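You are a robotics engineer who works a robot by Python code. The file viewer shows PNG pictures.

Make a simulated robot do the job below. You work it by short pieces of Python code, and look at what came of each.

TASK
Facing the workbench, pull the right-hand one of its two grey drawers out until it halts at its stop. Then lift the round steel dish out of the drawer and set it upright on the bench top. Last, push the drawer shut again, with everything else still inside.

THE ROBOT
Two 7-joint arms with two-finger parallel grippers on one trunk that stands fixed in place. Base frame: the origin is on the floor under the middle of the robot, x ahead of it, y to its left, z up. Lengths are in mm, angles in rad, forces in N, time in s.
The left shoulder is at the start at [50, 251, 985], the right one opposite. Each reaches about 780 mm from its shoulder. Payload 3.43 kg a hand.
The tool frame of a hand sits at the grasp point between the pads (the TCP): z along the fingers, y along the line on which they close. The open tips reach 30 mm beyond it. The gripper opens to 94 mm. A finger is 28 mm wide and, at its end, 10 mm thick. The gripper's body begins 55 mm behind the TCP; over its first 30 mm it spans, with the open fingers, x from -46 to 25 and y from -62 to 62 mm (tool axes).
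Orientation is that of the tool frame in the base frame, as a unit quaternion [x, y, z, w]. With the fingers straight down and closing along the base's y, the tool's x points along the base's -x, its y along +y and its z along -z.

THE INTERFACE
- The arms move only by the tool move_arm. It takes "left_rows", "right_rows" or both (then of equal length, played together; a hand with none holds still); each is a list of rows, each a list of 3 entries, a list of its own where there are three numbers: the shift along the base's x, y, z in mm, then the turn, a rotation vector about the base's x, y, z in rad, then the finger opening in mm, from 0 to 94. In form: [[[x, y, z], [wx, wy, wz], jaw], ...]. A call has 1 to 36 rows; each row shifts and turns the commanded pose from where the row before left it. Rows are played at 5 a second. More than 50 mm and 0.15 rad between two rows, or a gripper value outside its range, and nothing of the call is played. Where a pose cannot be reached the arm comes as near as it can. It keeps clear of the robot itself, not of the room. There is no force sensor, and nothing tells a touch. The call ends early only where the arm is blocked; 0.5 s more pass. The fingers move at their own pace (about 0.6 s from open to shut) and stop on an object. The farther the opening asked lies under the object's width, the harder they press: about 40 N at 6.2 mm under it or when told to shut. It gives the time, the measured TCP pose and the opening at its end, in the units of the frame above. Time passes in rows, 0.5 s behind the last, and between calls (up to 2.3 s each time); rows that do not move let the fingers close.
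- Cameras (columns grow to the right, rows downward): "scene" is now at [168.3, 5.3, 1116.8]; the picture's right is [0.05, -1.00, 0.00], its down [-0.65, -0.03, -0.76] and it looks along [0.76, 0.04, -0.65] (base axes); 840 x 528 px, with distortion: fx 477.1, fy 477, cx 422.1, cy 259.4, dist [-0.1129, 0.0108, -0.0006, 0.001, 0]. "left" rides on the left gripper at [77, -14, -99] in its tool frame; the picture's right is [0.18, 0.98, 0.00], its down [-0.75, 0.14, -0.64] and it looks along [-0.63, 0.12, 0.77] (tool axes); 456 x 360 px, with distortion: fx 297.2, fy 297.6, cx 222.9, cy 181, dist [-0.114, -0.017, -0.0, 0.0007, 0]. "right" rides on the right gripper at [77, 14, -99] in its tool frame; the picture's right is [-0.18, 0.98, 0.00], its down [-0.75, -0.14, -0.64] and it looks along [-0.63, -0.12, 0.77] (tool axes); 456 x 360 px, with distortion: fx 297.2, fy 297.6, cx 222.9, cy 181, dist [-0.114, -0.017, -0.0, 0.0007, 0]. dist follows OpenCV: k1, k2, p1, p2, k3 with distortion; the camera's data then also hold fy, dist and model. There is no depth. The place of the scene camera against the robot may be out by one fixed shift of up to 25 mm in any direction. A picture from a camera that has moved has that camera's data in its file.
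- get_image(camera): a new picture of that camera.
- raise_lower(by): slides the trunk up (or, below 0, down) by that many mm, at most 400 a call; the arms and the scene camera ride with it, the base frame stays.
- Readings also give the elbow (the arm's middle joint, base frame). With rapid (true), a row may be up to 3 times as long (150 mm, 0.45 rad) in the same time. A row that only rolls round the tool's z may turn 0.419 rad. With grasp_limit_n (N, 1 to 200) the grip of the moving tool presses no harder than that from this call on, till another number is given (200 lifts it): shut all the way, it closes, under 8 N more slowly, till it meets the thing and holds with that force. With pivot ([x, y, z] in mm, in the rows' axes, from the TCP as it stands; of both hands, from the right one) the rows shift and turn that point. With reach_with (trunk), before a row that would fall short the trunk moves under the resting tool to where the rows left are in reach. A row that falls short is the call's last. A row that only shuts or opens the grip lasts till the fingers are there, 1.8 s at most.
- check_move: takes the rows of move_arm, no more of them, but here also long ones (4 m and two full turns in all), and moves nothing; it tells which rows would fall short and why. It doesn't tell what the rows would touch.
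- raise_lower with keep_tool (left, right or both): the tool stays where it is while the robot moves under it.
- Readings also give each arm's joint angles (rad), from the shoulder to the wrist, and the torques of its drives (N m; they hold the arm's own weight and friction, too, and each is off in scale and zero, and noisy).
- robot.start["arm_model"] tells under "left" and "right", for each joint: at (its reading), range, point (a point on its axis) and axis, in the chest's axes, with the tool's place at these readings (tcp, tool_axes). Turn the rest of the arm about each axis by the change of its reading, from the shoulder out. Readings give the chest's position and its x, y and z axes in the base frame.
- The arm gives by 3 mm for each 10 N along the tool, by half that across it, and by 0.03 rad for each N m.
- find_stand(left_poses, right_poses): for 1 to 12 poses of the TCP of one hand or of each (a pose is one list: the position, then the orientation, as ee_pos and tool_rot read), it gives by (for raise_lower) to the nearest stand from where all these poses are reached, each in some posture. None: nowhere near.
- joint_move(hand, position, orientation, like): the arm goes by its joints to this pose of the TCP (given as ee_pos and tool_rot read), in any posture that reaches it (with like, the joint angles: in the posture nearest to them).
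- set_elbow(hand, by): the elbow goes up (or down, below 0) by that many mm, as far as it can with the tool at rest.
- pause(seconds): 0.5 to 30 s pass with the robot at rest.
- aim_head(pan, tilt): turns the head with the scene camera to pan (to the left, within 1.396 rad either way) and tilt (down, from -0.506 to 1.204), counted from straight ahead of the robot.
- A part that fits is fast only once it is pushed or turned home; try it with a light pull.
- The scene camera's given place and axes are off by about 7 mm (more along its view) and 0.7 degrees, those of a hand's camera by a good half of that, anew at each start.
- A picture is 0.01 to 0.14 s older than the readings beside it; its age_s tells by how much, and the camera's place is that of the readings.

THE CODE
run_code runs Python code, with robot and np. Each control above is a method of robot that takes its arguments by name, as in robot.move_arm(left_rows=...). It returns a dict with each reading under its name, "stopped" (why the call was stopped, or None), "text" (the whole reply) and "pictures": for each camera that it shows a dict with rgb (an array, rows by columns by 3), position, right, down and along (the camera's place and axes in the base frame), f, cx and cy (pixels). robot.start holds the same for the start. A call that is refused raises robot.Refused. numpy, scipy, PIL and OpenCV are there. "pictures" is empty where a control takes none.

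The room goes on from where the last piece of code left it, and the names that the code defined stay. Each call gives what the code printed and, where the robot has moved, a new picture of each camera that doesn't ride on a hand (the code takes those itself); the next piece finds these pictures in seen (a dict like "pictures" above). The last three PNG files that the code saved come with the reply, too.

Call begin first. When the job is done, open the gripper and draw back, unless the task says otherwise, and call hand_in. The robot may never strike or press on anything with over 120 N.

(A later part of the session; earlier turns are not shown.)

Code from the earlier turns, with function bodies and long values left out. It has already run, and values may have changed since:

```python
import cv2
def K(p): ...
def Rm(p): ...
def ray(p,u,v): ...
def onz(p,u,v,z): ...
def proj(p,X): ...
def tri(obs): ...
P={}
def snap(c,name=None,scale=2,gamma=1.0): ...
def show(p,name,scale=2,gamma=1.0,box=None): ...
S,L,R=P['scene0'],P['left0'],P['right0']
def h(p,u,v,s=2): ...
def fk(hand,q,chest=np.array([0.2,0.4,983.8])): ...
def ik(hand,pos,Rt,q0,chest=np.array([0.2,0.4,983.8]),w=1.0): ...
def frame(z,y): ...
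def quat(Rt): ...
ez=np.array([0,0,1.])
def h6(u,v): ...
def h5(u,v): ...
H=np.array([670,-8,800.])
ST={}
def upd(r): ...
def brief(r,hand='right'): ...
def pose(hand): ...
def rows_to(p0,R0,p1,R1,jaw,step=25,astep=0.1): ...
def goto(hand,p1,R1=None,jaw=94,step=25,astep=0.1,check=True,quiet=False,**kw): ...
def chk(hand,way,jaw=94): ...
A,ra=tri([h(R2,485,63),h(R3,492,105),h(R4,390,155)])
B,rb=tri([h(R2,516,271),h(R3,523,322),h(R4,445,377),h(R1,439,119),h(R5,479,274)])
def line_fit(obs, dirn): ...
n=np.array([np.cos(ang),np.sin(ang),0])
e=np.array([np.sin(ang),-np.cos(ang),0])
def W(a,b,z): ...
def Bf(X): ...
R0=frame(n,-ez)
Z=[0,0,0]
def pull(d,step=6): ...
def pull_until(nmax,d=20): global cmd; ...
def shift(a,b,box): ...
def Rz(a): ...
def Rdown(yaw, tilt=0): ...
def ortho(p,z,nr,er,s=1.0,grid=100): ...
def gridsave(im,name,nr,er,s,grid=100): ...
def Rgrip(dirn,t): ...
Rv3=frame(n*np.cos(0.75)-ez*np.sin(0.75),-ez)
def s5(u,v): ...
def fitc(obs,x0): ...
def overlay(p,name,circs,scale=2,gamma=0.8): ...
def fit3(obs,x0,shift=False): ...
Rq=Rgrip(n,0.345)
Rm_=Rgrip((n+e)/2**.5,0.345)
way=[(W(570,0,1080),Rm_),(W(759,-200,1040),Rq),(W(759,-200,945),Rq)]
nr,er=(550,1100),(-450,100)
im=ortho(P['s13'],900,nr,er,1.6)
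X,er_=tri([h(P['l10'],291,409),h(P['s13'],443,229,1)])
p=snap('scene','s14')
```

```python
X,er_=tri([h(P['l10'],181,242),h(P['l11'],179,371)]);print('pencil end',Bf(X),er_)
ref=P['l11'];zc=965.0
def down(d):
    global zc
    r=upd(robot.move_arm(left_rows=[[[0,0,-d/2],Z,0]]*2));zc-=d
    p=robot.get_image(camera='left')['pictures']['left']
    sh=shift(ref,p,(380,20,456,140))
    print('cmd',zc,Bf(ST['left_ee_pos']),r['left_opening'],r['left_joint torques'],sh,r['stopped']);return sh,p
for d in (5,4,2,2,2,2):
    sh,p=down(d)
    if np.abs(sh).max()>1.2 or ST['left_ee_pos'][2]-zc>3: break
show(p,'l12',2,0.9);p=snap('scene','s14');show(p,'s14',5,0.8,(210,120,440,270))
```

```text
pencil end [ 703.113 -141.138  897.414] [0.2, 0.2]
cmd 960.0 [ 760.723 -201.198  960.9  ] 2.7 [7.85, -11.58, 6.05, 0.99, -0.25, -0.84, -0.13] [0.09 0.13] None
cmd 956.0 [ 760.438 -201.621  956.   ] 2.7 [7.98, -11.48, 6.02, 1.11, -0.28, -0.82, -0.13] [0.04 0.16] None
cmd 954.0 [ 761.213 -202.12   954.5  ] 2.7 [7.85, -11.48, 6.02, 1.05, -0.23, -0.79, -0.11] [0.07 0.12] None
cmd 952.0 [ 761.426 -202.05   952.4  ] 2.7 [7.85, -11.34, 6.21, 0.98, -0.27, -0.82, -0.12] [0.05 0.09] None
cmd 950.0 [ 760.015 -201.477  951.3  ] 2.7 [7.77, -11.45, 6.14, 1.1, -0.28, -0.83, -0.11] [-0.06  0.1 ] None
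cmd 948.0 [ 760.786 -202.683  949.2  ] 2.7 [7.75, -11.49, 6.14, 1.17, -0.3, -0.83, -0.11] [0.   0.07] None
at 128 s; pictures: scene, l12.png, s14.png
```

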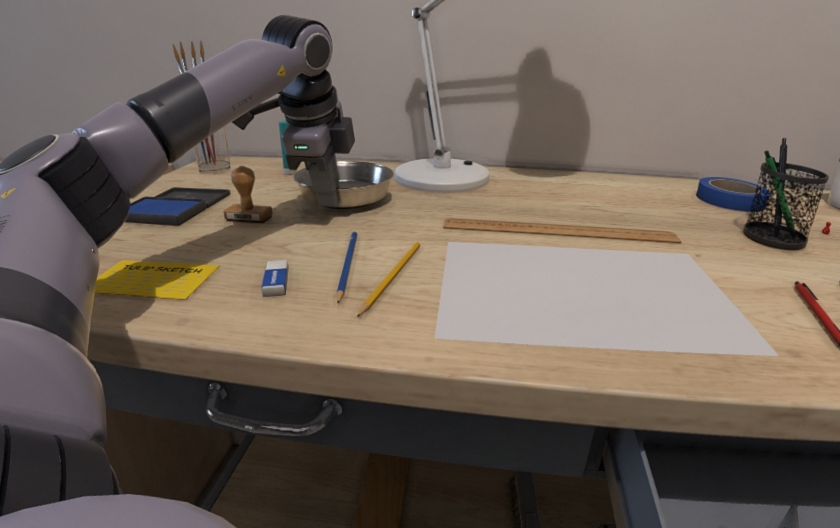

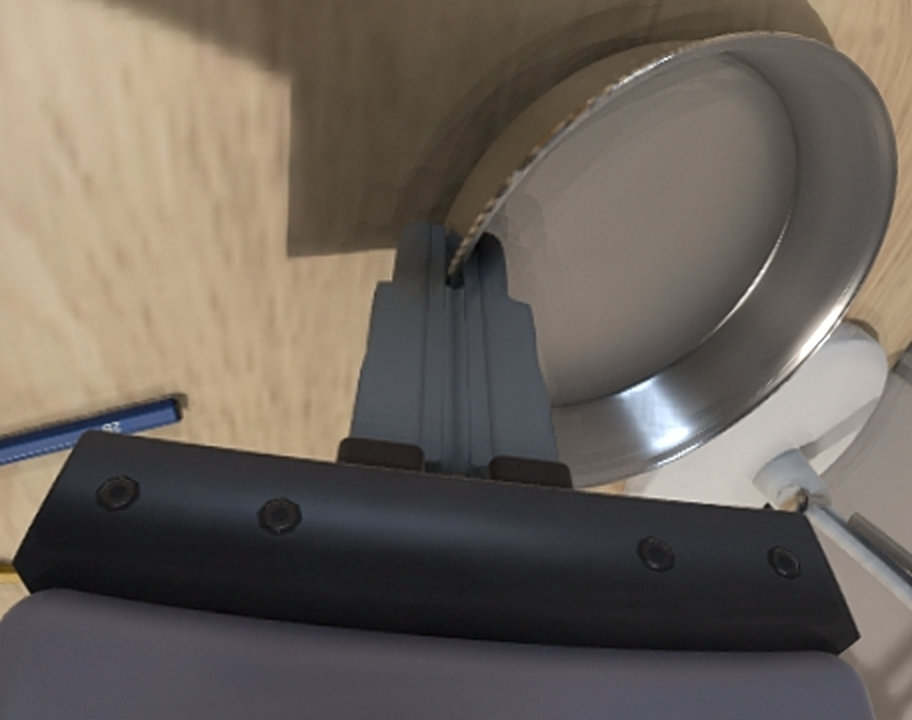

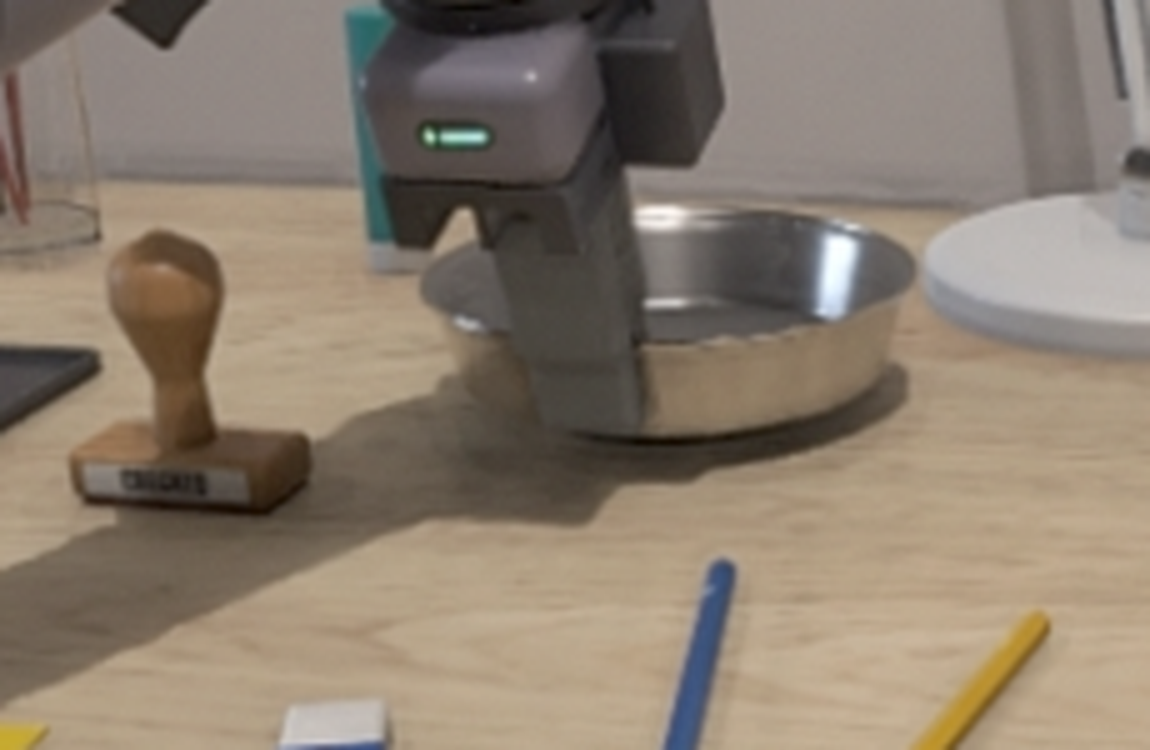

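```python
for d in (1.5,1.5,1.5,1.5,1.5,1.5):
    sh,p=down(d)
    if np.abs(sh).max()>1.2 or ST['left_ee_pos'][2]-zc>3.5 or ST['left_joint torques'][5]>-0.45: break
show(p,'l12',2,0.9);p=snap('scene','s14');show(p,'s14',5,0.8,(210,120,440,270))
```

```text
cmd 946.5 [ 760.435 -202.186  946.6  ] 2.7 [7.67, -11.26, 6.16, 1.0, -0.27, -0.82, -0.15] [-0.02  0.17] None
cmd 945.0 [ 760.223 -202.256  946.4  ] 2.7 [7.0, -10.75, 5.73, 1.14, -0.17, -0.72, -0.12] [0.05 0.22] None
cmd 943.5 [ 759.94  -202.255  946.1  ] 2.7 [5.64, -9.54, 4.57, 1.29, 0.2, -0.33, -0.14] [0.3  0.06] None
at 130 s; pictures: scene, l12.png, s14.png
```

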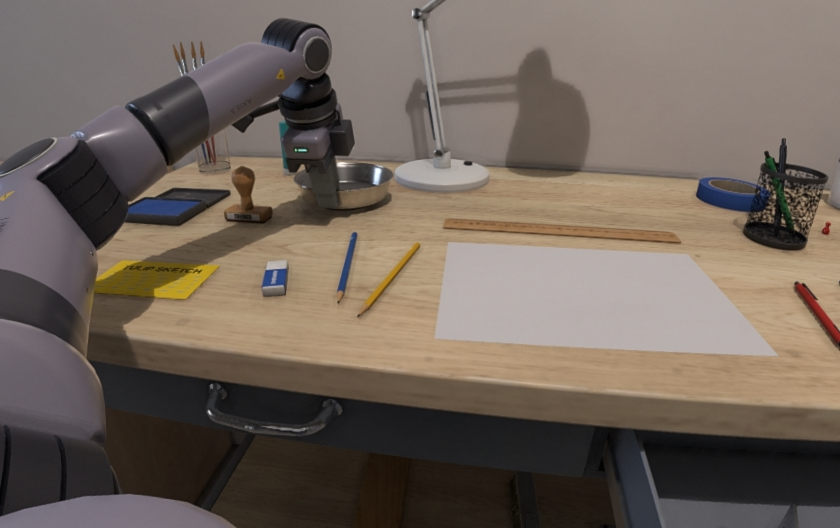

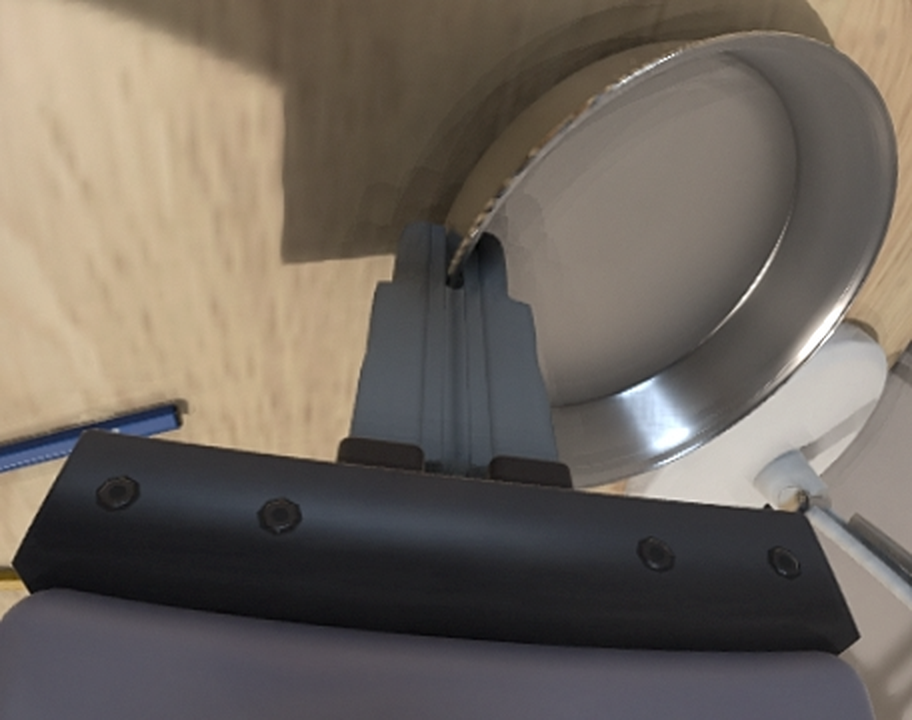

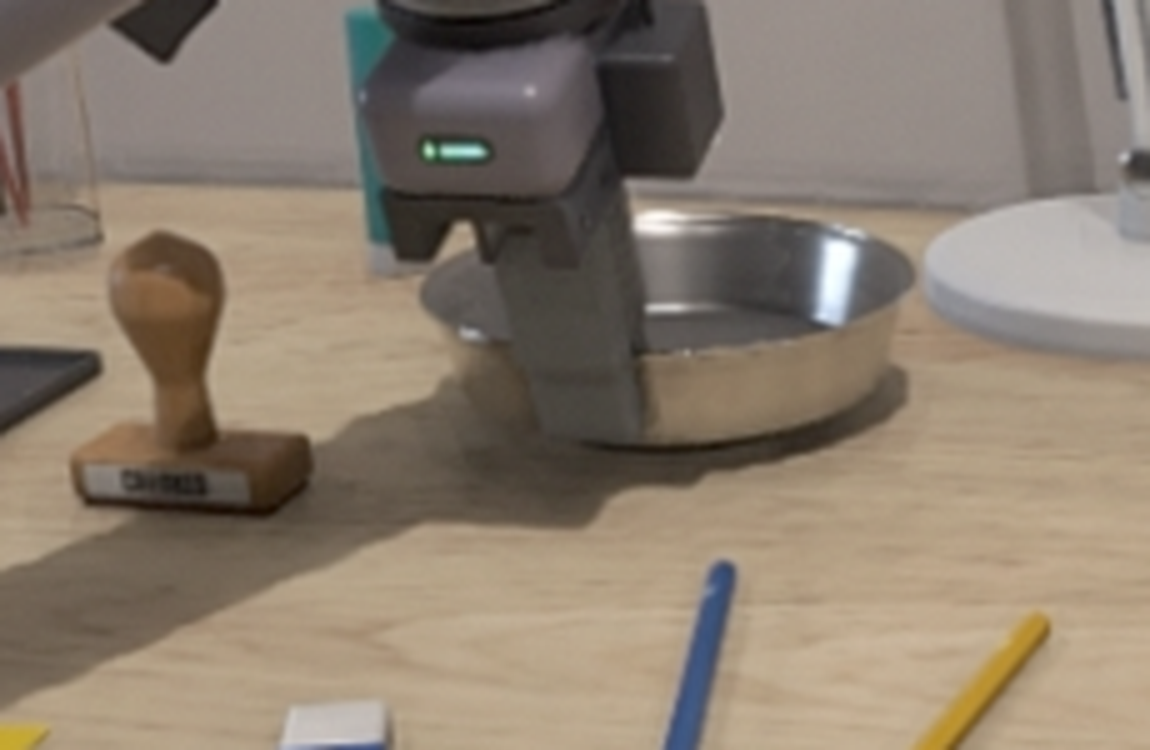

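```python
r=robot.move_arm(left_rows=[[[0,0,1],Z,0],[Z,Z,6],[Z,Z,12],[Z,Z,18],[Z,Z,24],[Z,Z,24]]);brief(r,'left')
snap('left','l13',2,0.9)
p0,_=pose('left')
goto('left',p0-Rq[:,2]*60,Rq,jaw=24,step=8,quiet=True)
goto('left',W(700,-200,1080),Rq,jaw=24,step=15)
snap('left','l14',2,0.9);p=snap('scene','s14');show(p,'s14',5,0.8,(210,120,440,270))
```

```text
stopped: None | t 131.3 | pos [399.0, 678.9, 945.2] rot [0.379, 0.909, 0.16, 0.065] open 23.8 
  q [2.44, 1.421, -2.094, 1.194, -1.759, 1.625, 2.051] tau [6.58, -10.69, 5.19, 0.74, -0.07, -0.42, -0.15] elbow [96.2, 542.1, 1022.7] chest [1.0, 0.5, 982.1]
stopped: None | t 135.1 | pos [355.0, 635.6, 1079.9] rot [0.38, 0.909, 0.156, 0.066] open 23.8 
  q [2.697, 1.295, -1.997, 1.185, -1.785, 1.998, 2.058] tau [6.11, -11.76, 4.26, 0.83, 0.0, -0.4, -0.11] elbow [99.6, 533.2, 1069.0] chest [0.6, -0.1, 984.8]
at 135 s; pictures: scene, l13.png, l14.png, s14.png
```

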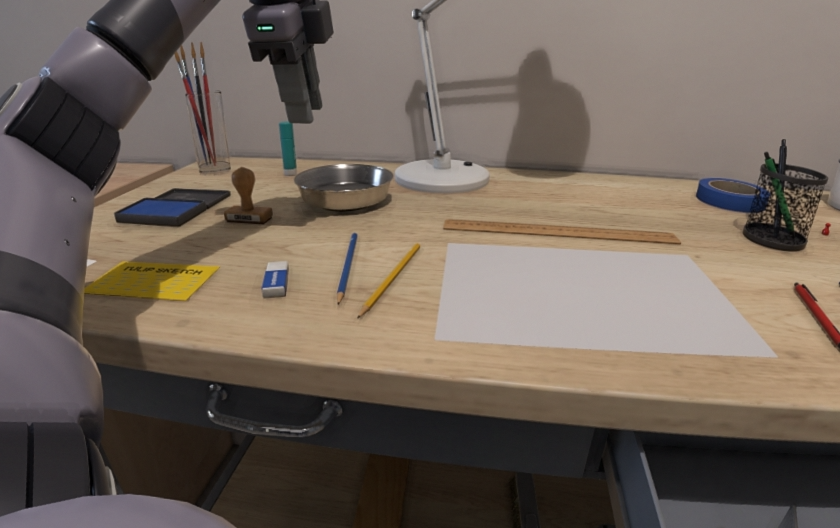

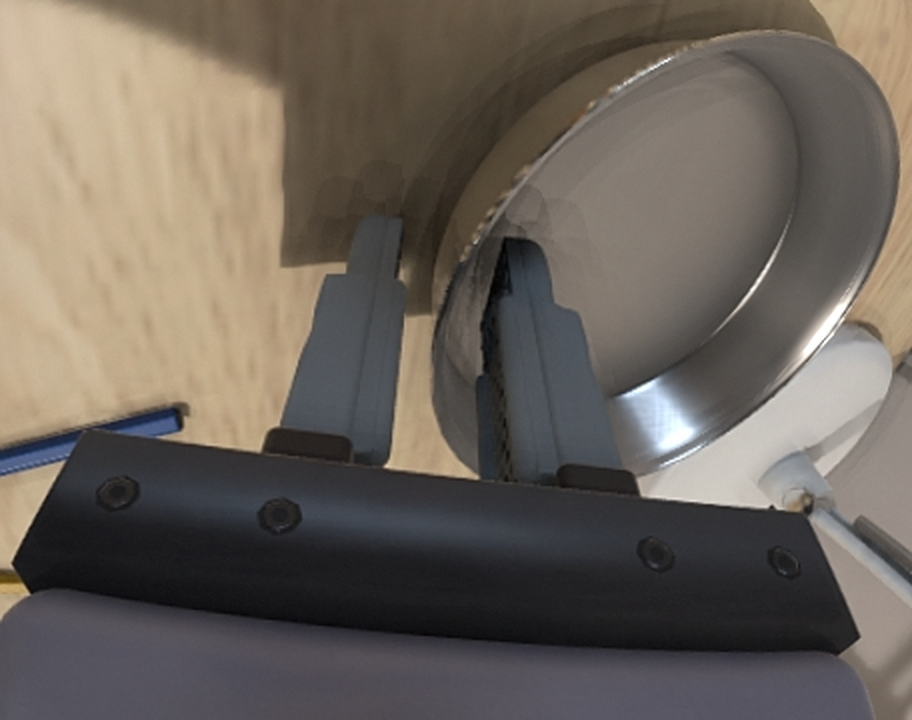

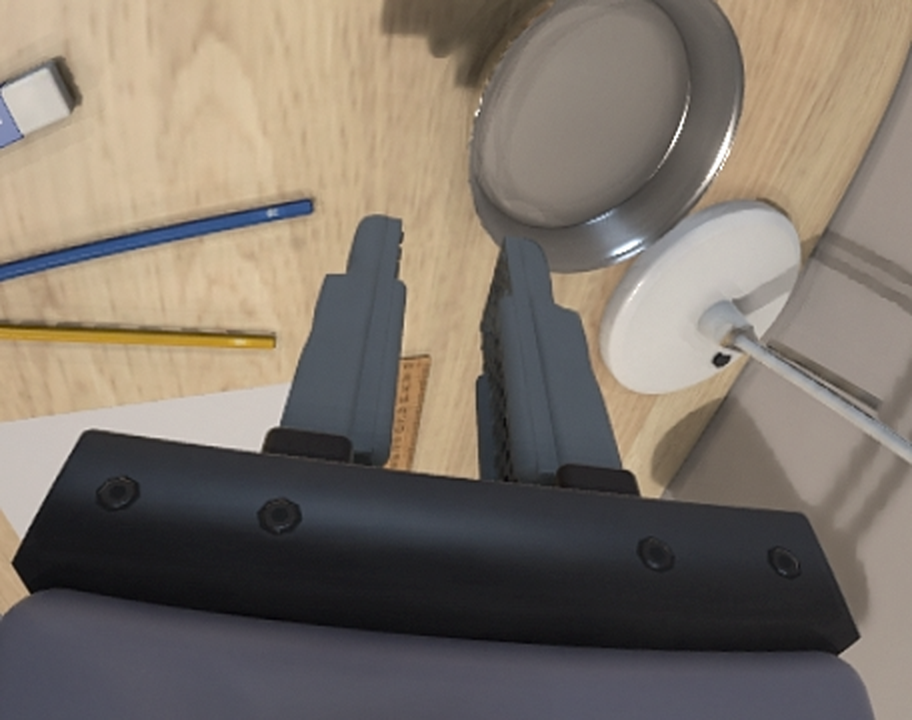

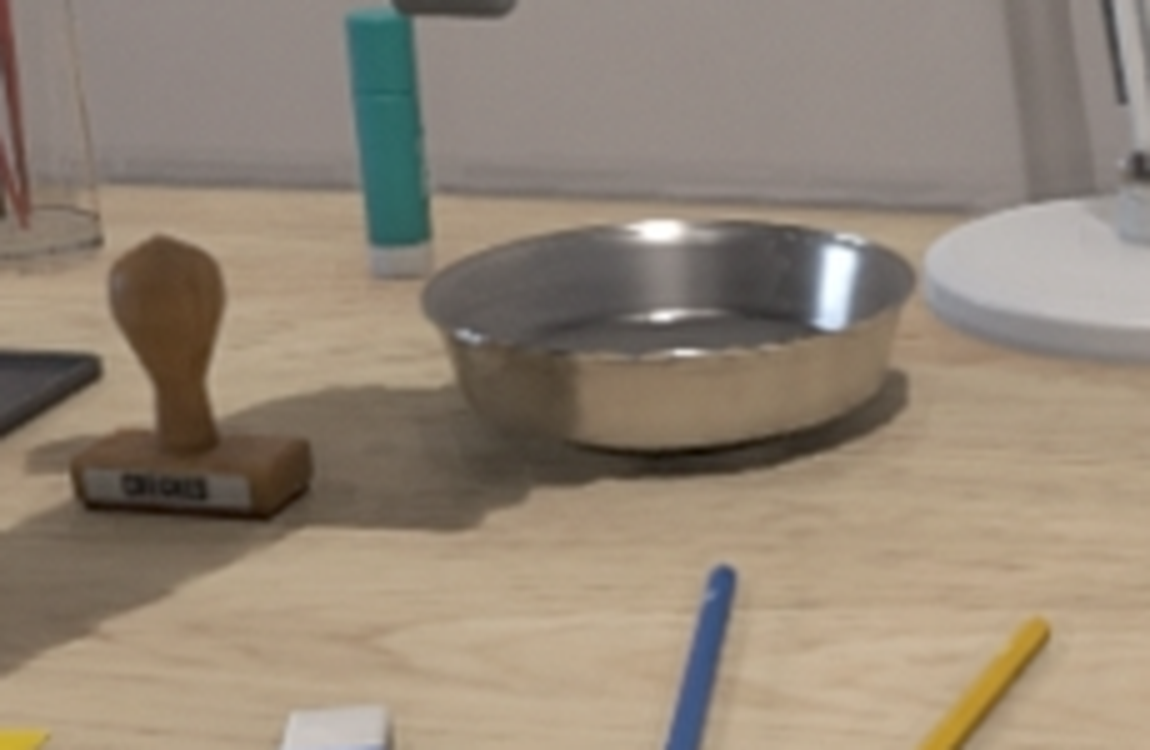

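```python
chk('left',[(W(570,0,1100),Rm_),(W(430,130,1150),Rgrip(e,0.345))],94)
goto('left',W(570,0,1100),Rm_,jaw=94,quiet=True)
goto('left',W(430,130,1150),Rgrip(e,0.345),jaw=94)
upd(robot.aim_head(pan=-0.1,tilt=0.85))
wayR=[(W(90,600,975),Rv3),(W(-30,500,950),R0),(W(-30,476,798),R0),(W(48,476,798),R0),(W(464,475,798),R0)]
chk('right',wayR,50)
```

```text
9 every row is in reach
stopped: None | t 139.8 | pos [397.3, 211.4, 1146.7] rot [0.912, 0.373, 0.068, 0.158] open 93.7 
  q [2.496, 0.742, -1.689, 1.497, -0.92, 1.761, 1.67] tau [9.13, -2.98, 4.12, -2.39, 0.05, -0.55, -0.09] elbow [191.7, 437.8, 1169.6] chest [0.2, -0.7, 984.8]
22 every row is in reach
at 142 s; pictures: scene
```

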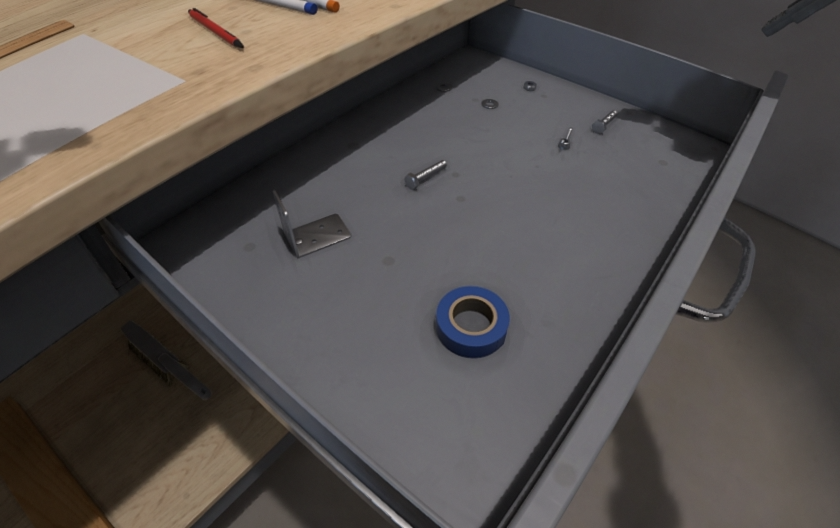

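```python
goto('right',*wayR[0],jaw=50,quiet=True)
goto('right',*wayR[1],jaw=50)
goto('right',*wayR[2],jaw=50);print(Bf(ST['right_ee_pos']))
p=snap('right','r23',2,0.7)
X,er_=tri([h(P['r16'],746,118),h(P['r15'],488,322),h(P['r17'],868,106)]);print('left root',Bf(X),er_)
chk('right',wayR[3:],0)
```

```text
stopped: None | t 145.1 | pos [330.5, -376.8, 948.7] rot [0.654, -0.275, 0.272, -0.65] open 50.0 
  q [-0.253, 0.593, 0.969, 2.211, -1.094, 1.253, 0.869] tau [2.75, 8.1, 3.3, 2.09, 0.74, -0.7, 0.02] elbow [-1.4, -429.2, 749.8] chest [0.3, -0.8, 984.4]
stopped: None | t 147.0 | pos [314.5, -357.9, 798.2] rot [-0.653, 0.271, -0.271, 0.654] open 50.0 
  q [-0.387, 0.23, 0.822, 2.075, -1.175, 1.377, 0.36] tau [1.01, 4.91, 2.79, 4.21, 0.86, -0.47, 0.06] elbow [-46.2, -337.1, 714.8] chest [0.3, -0.8, 985.3]
[-28.199 475.613 798.2  ]
left root [ 90.828 410.267 797.006] [1.5, 3.7, 2.5]
11 every row is in reach
at 147 s; pictures: scene, r23.png
```

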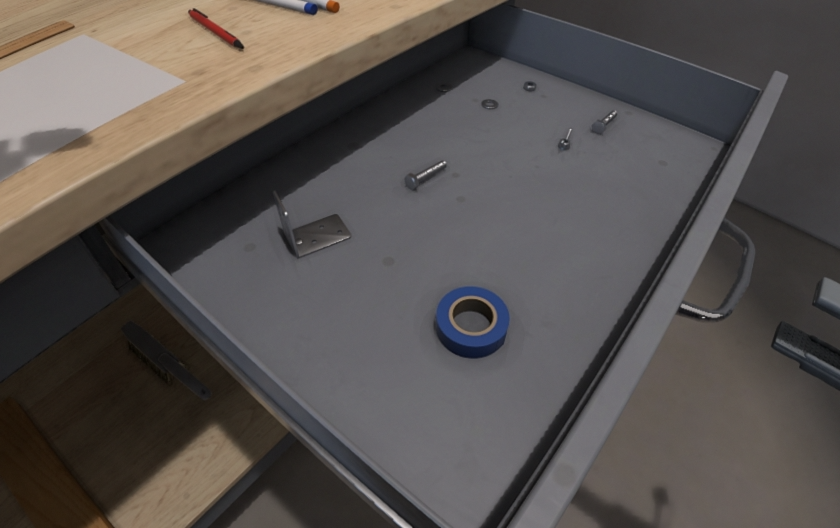

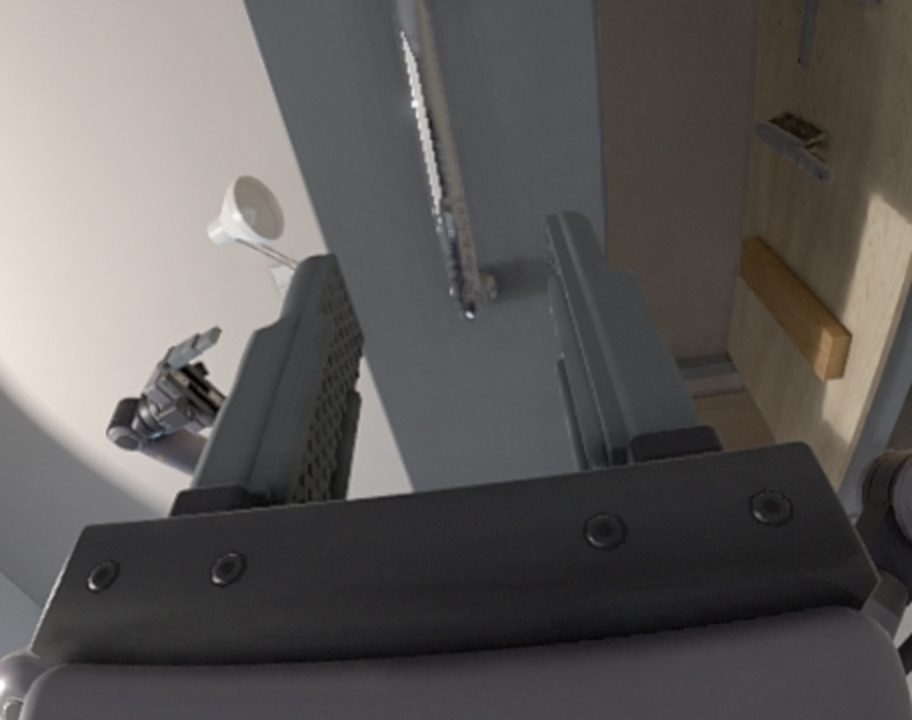

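```python
goto('right',W(42,476.5,798),R0,jaw=46,step=10,quiet=True)
r=robot.move_arm(right_rows=[[Z,Z,0]]*3);brief(r);a=Bf(ST['right_ee_pos']);print(a)
snap('right','r24',2,0.7)
steps=[2,4,6]+[8]*20+[6,4,2]
r=robot.move_arm(right_rows=[[(n*d-e*d*0.003).tolist(),Z,0] for d in steps]);brief(r);cmd=a[0]+sum(steps);print(Bf(ST['right_ee_pos']),cmd)
snap('right','r25',2,0.7)
```

```text
stopped: None | t 150.4 | pos [366.6, -309.7, 798.0] rot [-0.652, 0.273, -0.273, 0.653] open 11.0 
  q [-0.286, 0.215, 0.616, 2.112, -1.354, 1.227, 0.422] tau [3.39, 4.29, 2.69, 4.91, 1.25, -0.77, 0.03] elbow [-14.6, -328.1, 705.2] chest [0.4, -0.9, 985.3]
[ 42.738 477.999 798.   ]
stopped: None | t 156.1 | pos [494.7, -180.4, 800.0] rot [0.653, -0.273, 0.273, -0.652] open 11.0 
  q [0.084, 0.082, 0.154, 1.927, -1.826, 0.984, 0.552] tau [9.8, 0.72, 2.34, 4.88, 0.66, -1.81, 0.03] elbow [95.9, -279.7, 690.2] chest [0.0, -0.7, 984.8]
[224.74  476.198 800.   ] 226.7377476614259
at 156 s; pictures: scene, r24.png, r25.png
```

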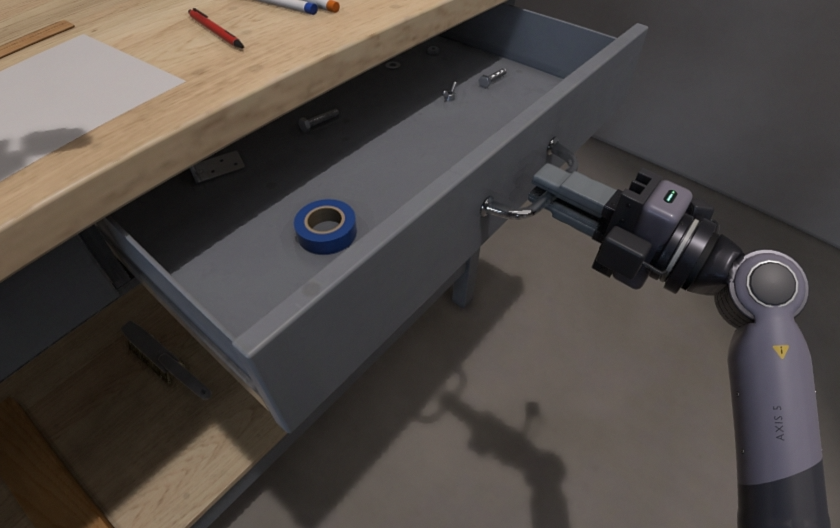

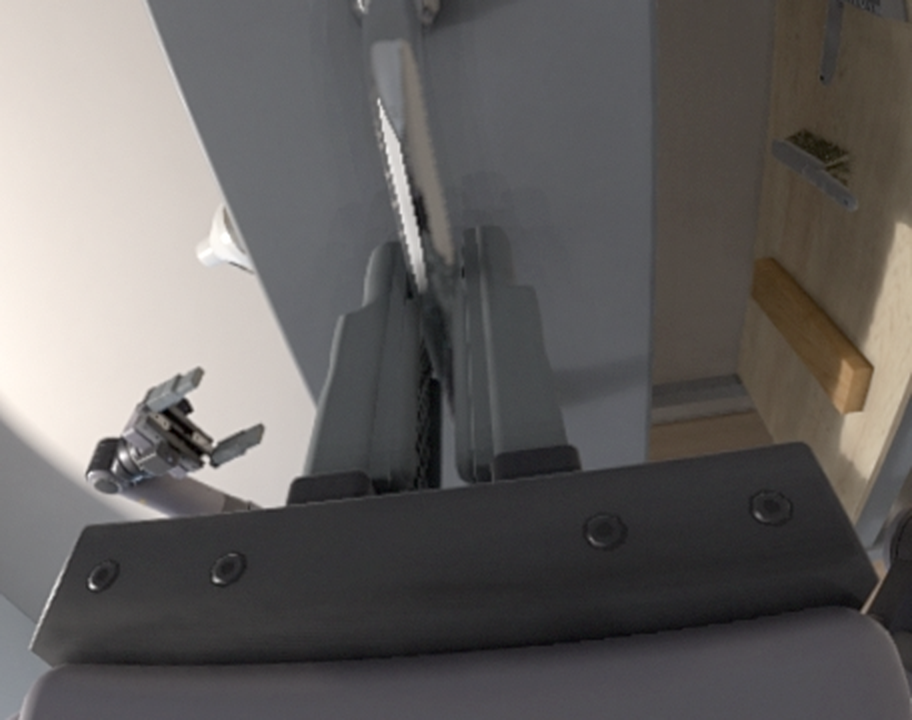

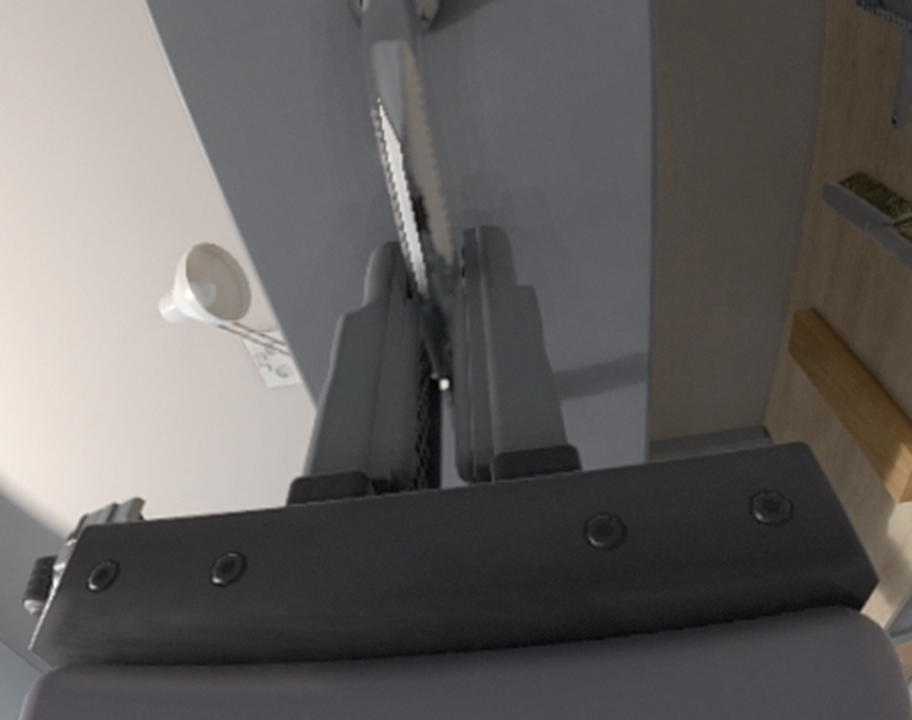

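```python
steps=[2,4,6]+[8]*24+[6,4,2]
rows=[[(n*d-e*d*0.005).tolist(),Z,0] for d in steps]
print(robot.check_move(right_rows=rows+[[(n*25).tolist(),Z,0]])['text'])
r=robot.move_arm(right_rows=rows);brief(r);cmd+=sum(steps);print(Bf(ST['right_ee_pos']),cmd)
if not r['stopped']:
  for i in range(8):
    a=Bf(ST['right_ee_pos'])
    r=upd(robot.move_arm(right_rows=[[(n*2).tolist(),Z,0]]*2));cmd+=4
    b=Bf(ST['right_ee_pos']);print(b,'moved %.1f lag %.1f'%(b[0]-a[0],cmd-b[0]),r['right_opening'],r['right_joint torques'],r['stopped'])
    if r['stopped'] or cmd-b[0]>7: break
snap('right','r26',2,0.7)
```

```text
every row is in reach
stopped: None | t 162.4 | pos [650.1, -27.0, 799.0] rot [-0.652, 0.27, -0.271, 0.654] open 11.0 
  q [0.6, -0.178, -0.056, 1.18, -1.957, 0.693, 0.346] tau [14.65, -2.72, 1.35, 5.7, 0.62, -1.2, 0.02] elbow [231.5, -196.6, 752.4] chest [0.3, -0.6, 984.7]
[443.099 476.468 799.   ] 442.73774766142594
[447.473 474.607 798.   ] moved 4.4 lag -0.7 11.0 [15.15, -2.12, 1.91, 6.27, 0.71, -1.21, 0.04] None
[453.838 474.715 799.7  ] moved 6.4 lag -3.1 11.0 [14.81, -1.53, 2.16, 6.67, 0.95, -1.01, -0.04] None
[457.018 474.345 799.2  ] moved 3.2 lag -2.3 11.0 [14.23, -1.9, 1.64, 5.88, 0.62, -0.95, 0.05] None
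[457.233 474.839 798.   ] moved 0.2 lag 1.5 11.0 [14.78, -2.18, 1.31, 5.8, 0.55, -1.24, 0.06] None
[457.233 474.839 798.   ] moved 0.0 lag 5.5 11.0 [17.52, -4.56, 0.26, 5.37, 0.45, -1.73, 0.14] None
[457.233 474.839 798.   ] moved 0.0 lag 9.5 11.0 [18.57, -6.29, -0.61, 4.59, 0.43, -2.16, 0.05] None
at 166 s; pictures: scene, r26.png
```

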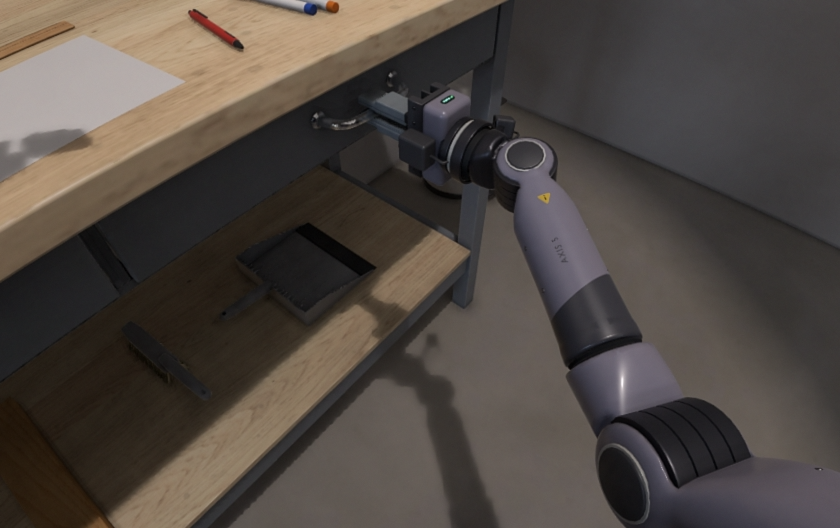

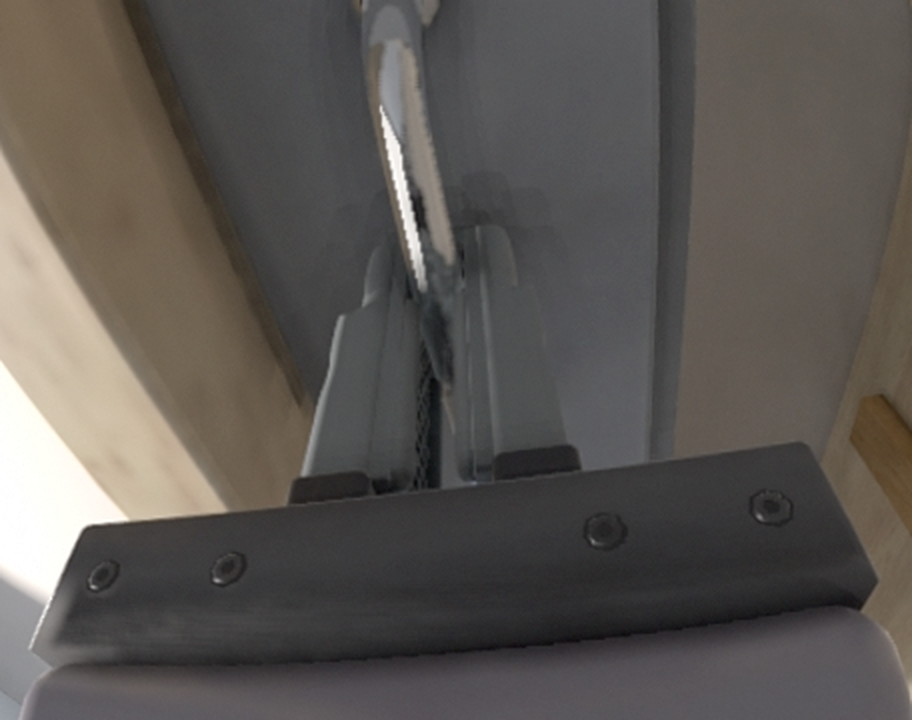

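```python
r=robot.move_arm(right_rows=[[(-n*3).tolist(),Z,0]]*2+[[Z,Z,46]]*3);brief(r);print(Bf(ST['right_ee_pos']))
goto('right',W(390,475,798),R0,jaw=46,step=12,quiet=True)
goto('right',H-n*200+e*60+ez*20,R0,jaw=94)
p=snap('right','r27',2,0.7);print('roots expected at',(proj(p,[A,B])+.5)*2-.5)
upd(robot.aim_head(pan=0.7,tilt=0.6));snap('scene','s15',1.5)
upd(robot.aim_head(pan=0.049,tilt=0.705));p=snap('scene','s16',2)
for nm,box in dict(handle=(370,145,500,225),pen=(270,70,350,140),markers=(310,35,450,110),cup=(180,0,380,70)).items(): print(nm,shift(S,p,box))
```

```text
stopped: None | t 167.7 | pos [662.9, -15.0, 799.9] rot [-0.651, 0.273, -0.273, 0.653] open 45.9 
  q [0.656, -0.197, -0.058, 1.086, -1.937, 0.654, 0.305] tau [12.92, -3.6, -0.01, 5.48, 0.56, -0.31, 0.05] elbow [242.5, -195.5, 767.7] chest [0.3, -0.4, 984.7]
[460.638 476.942 799.9  ]
stopped: None | t 170.9 | pos [569.3, -190.7, 819.8] rot [0.653, -0.271, 0.272, -0.653] open 94.2 
  q [0.346, 0.112, 0.134, 1.658, -1.824, 0.991, 0.539] tau [10.62, 0.72, 1.07, 4.6, 0.8, -0.62, -0.02] elbow [168.7, -285.8, 714.4] chest [0.3, -0.8, 984.2]
roots expected at [[483.011  58.427]
 [512.547 265.709]]
handle [ 1.22 -0.58]
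pen [ 0.83 -0.7 ]
markers [ 0.74 -0.05]
cup [ 1.04 -0.69]
at 174 s; pictures: scene, r27.png, s15.png, s16.png
```

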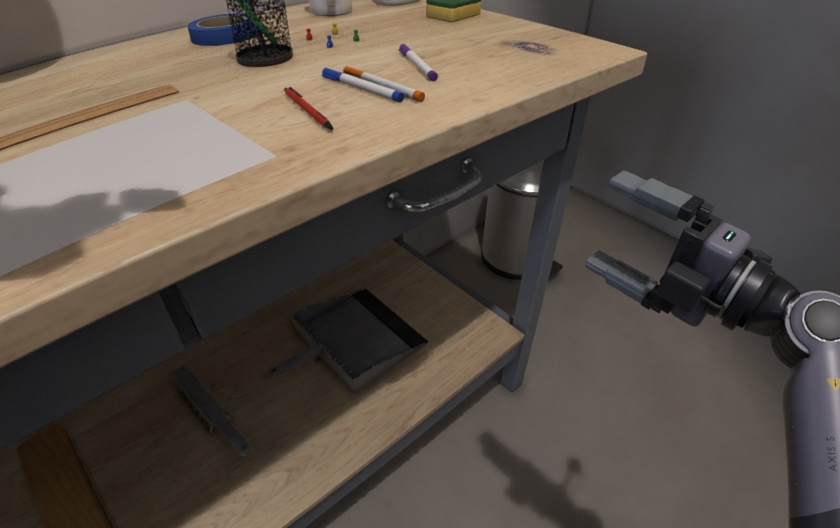

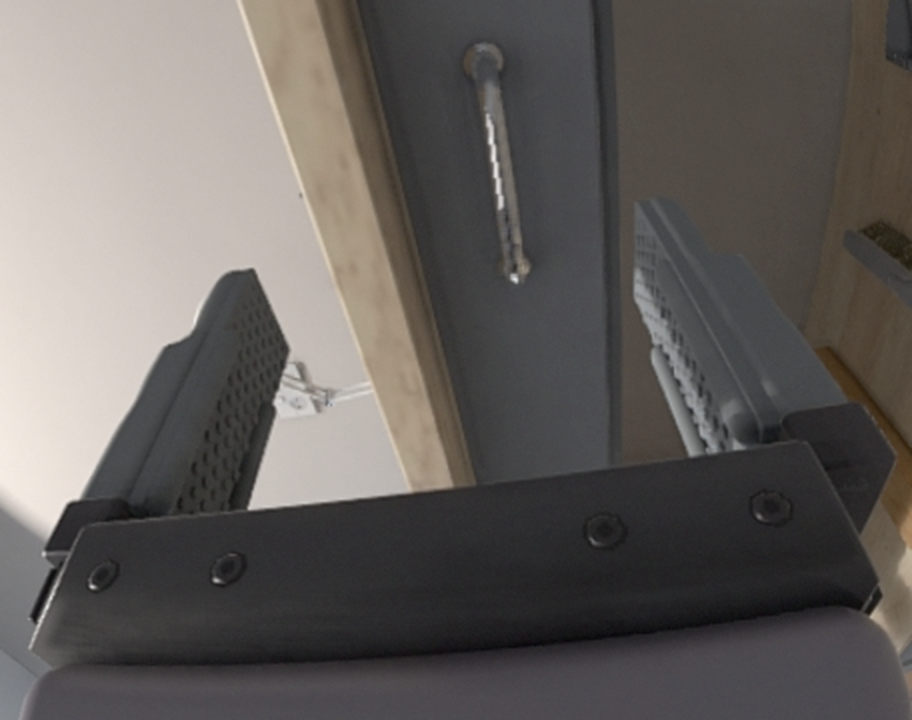

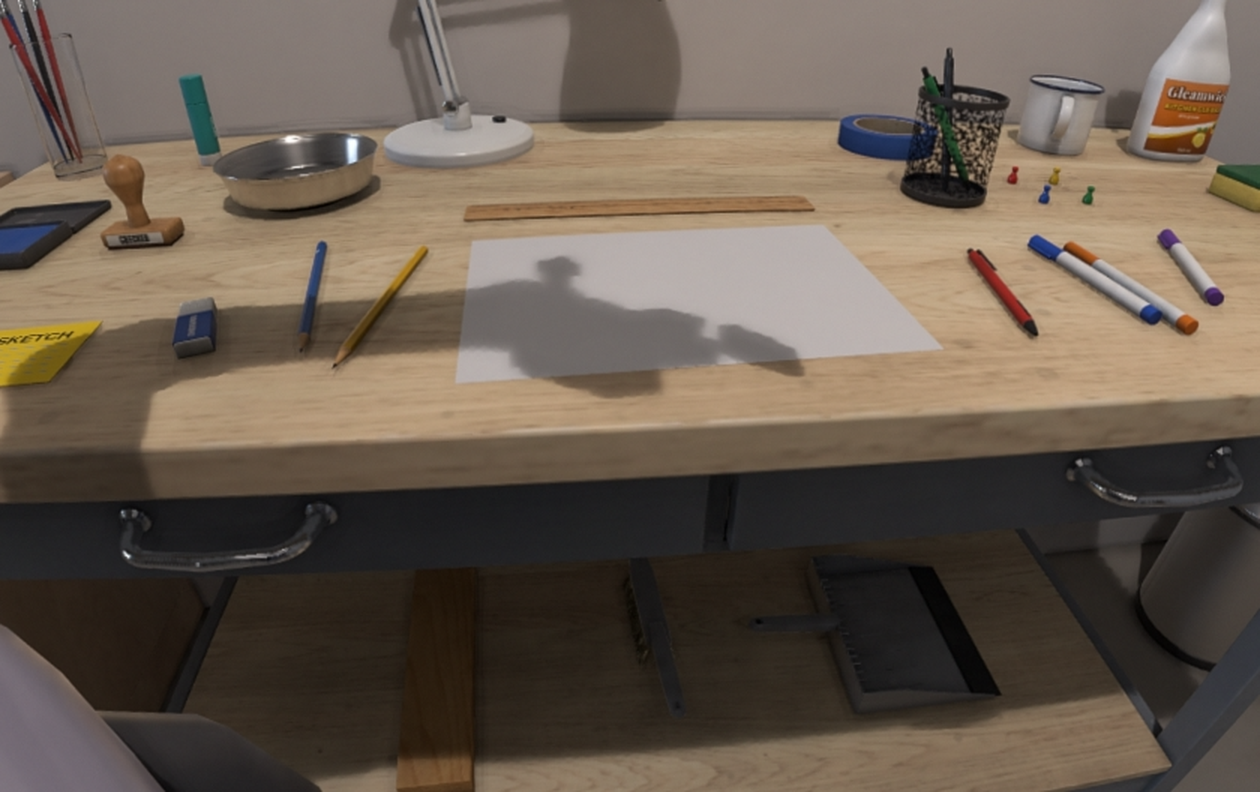

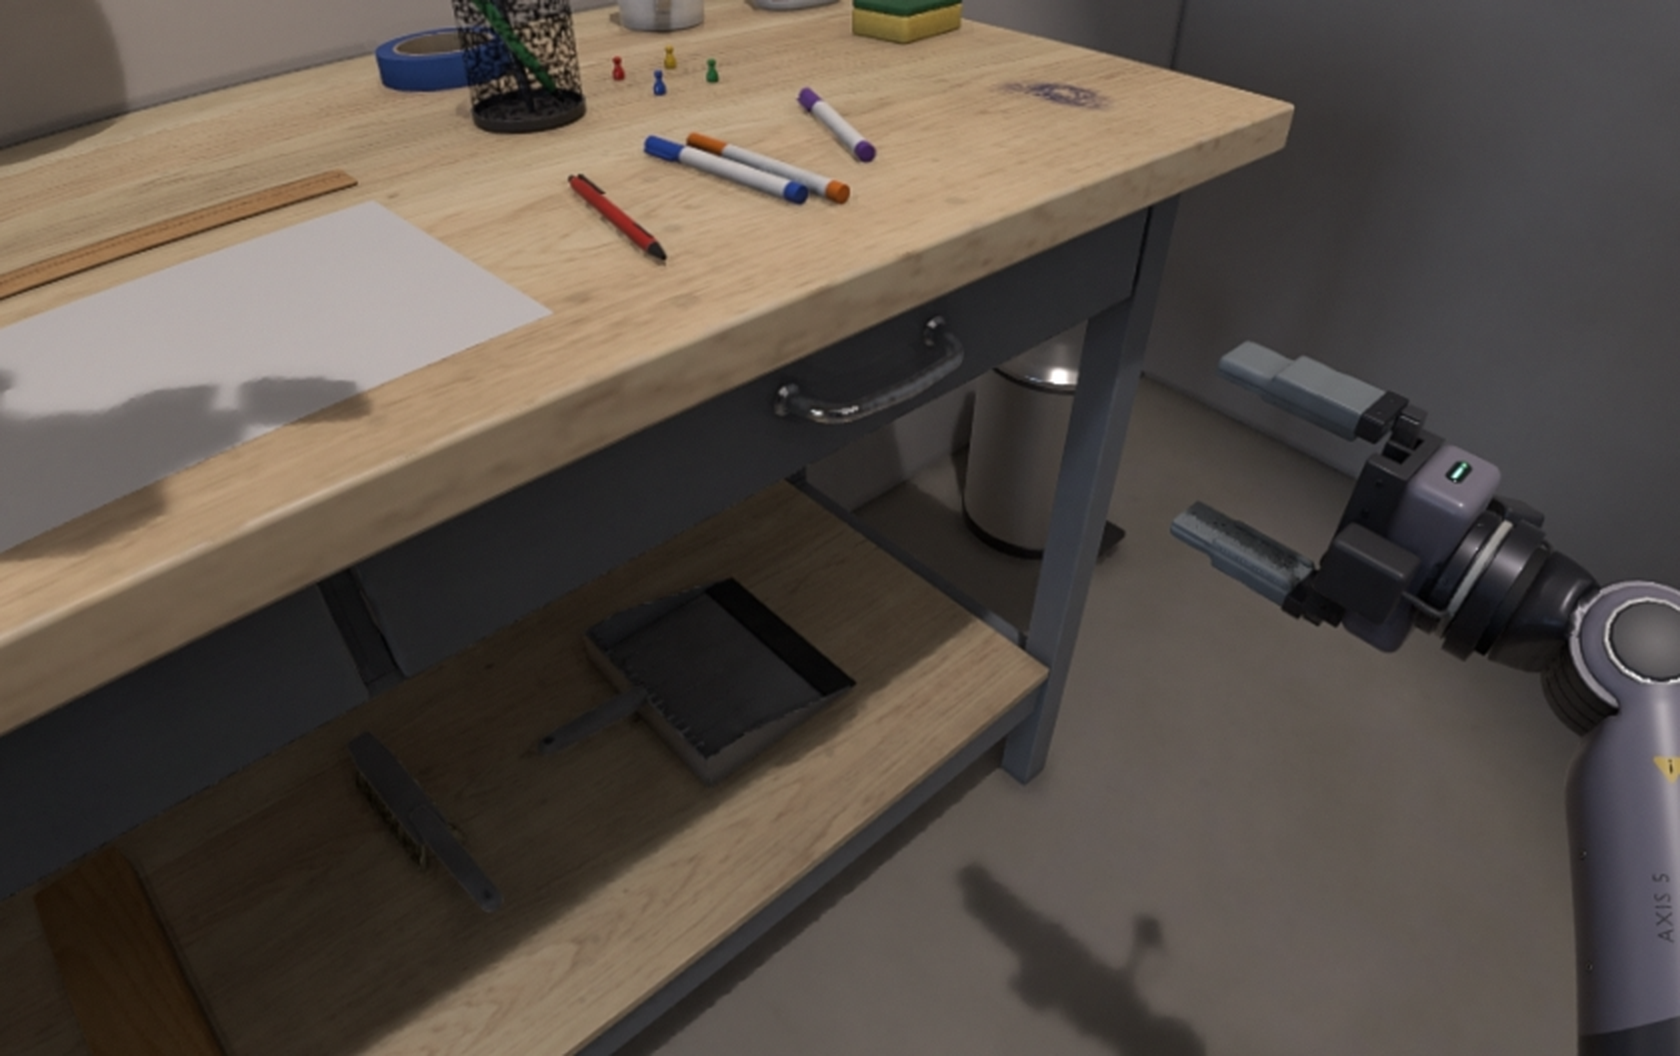

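Request:
hand_in()

```text
Handed in.
```

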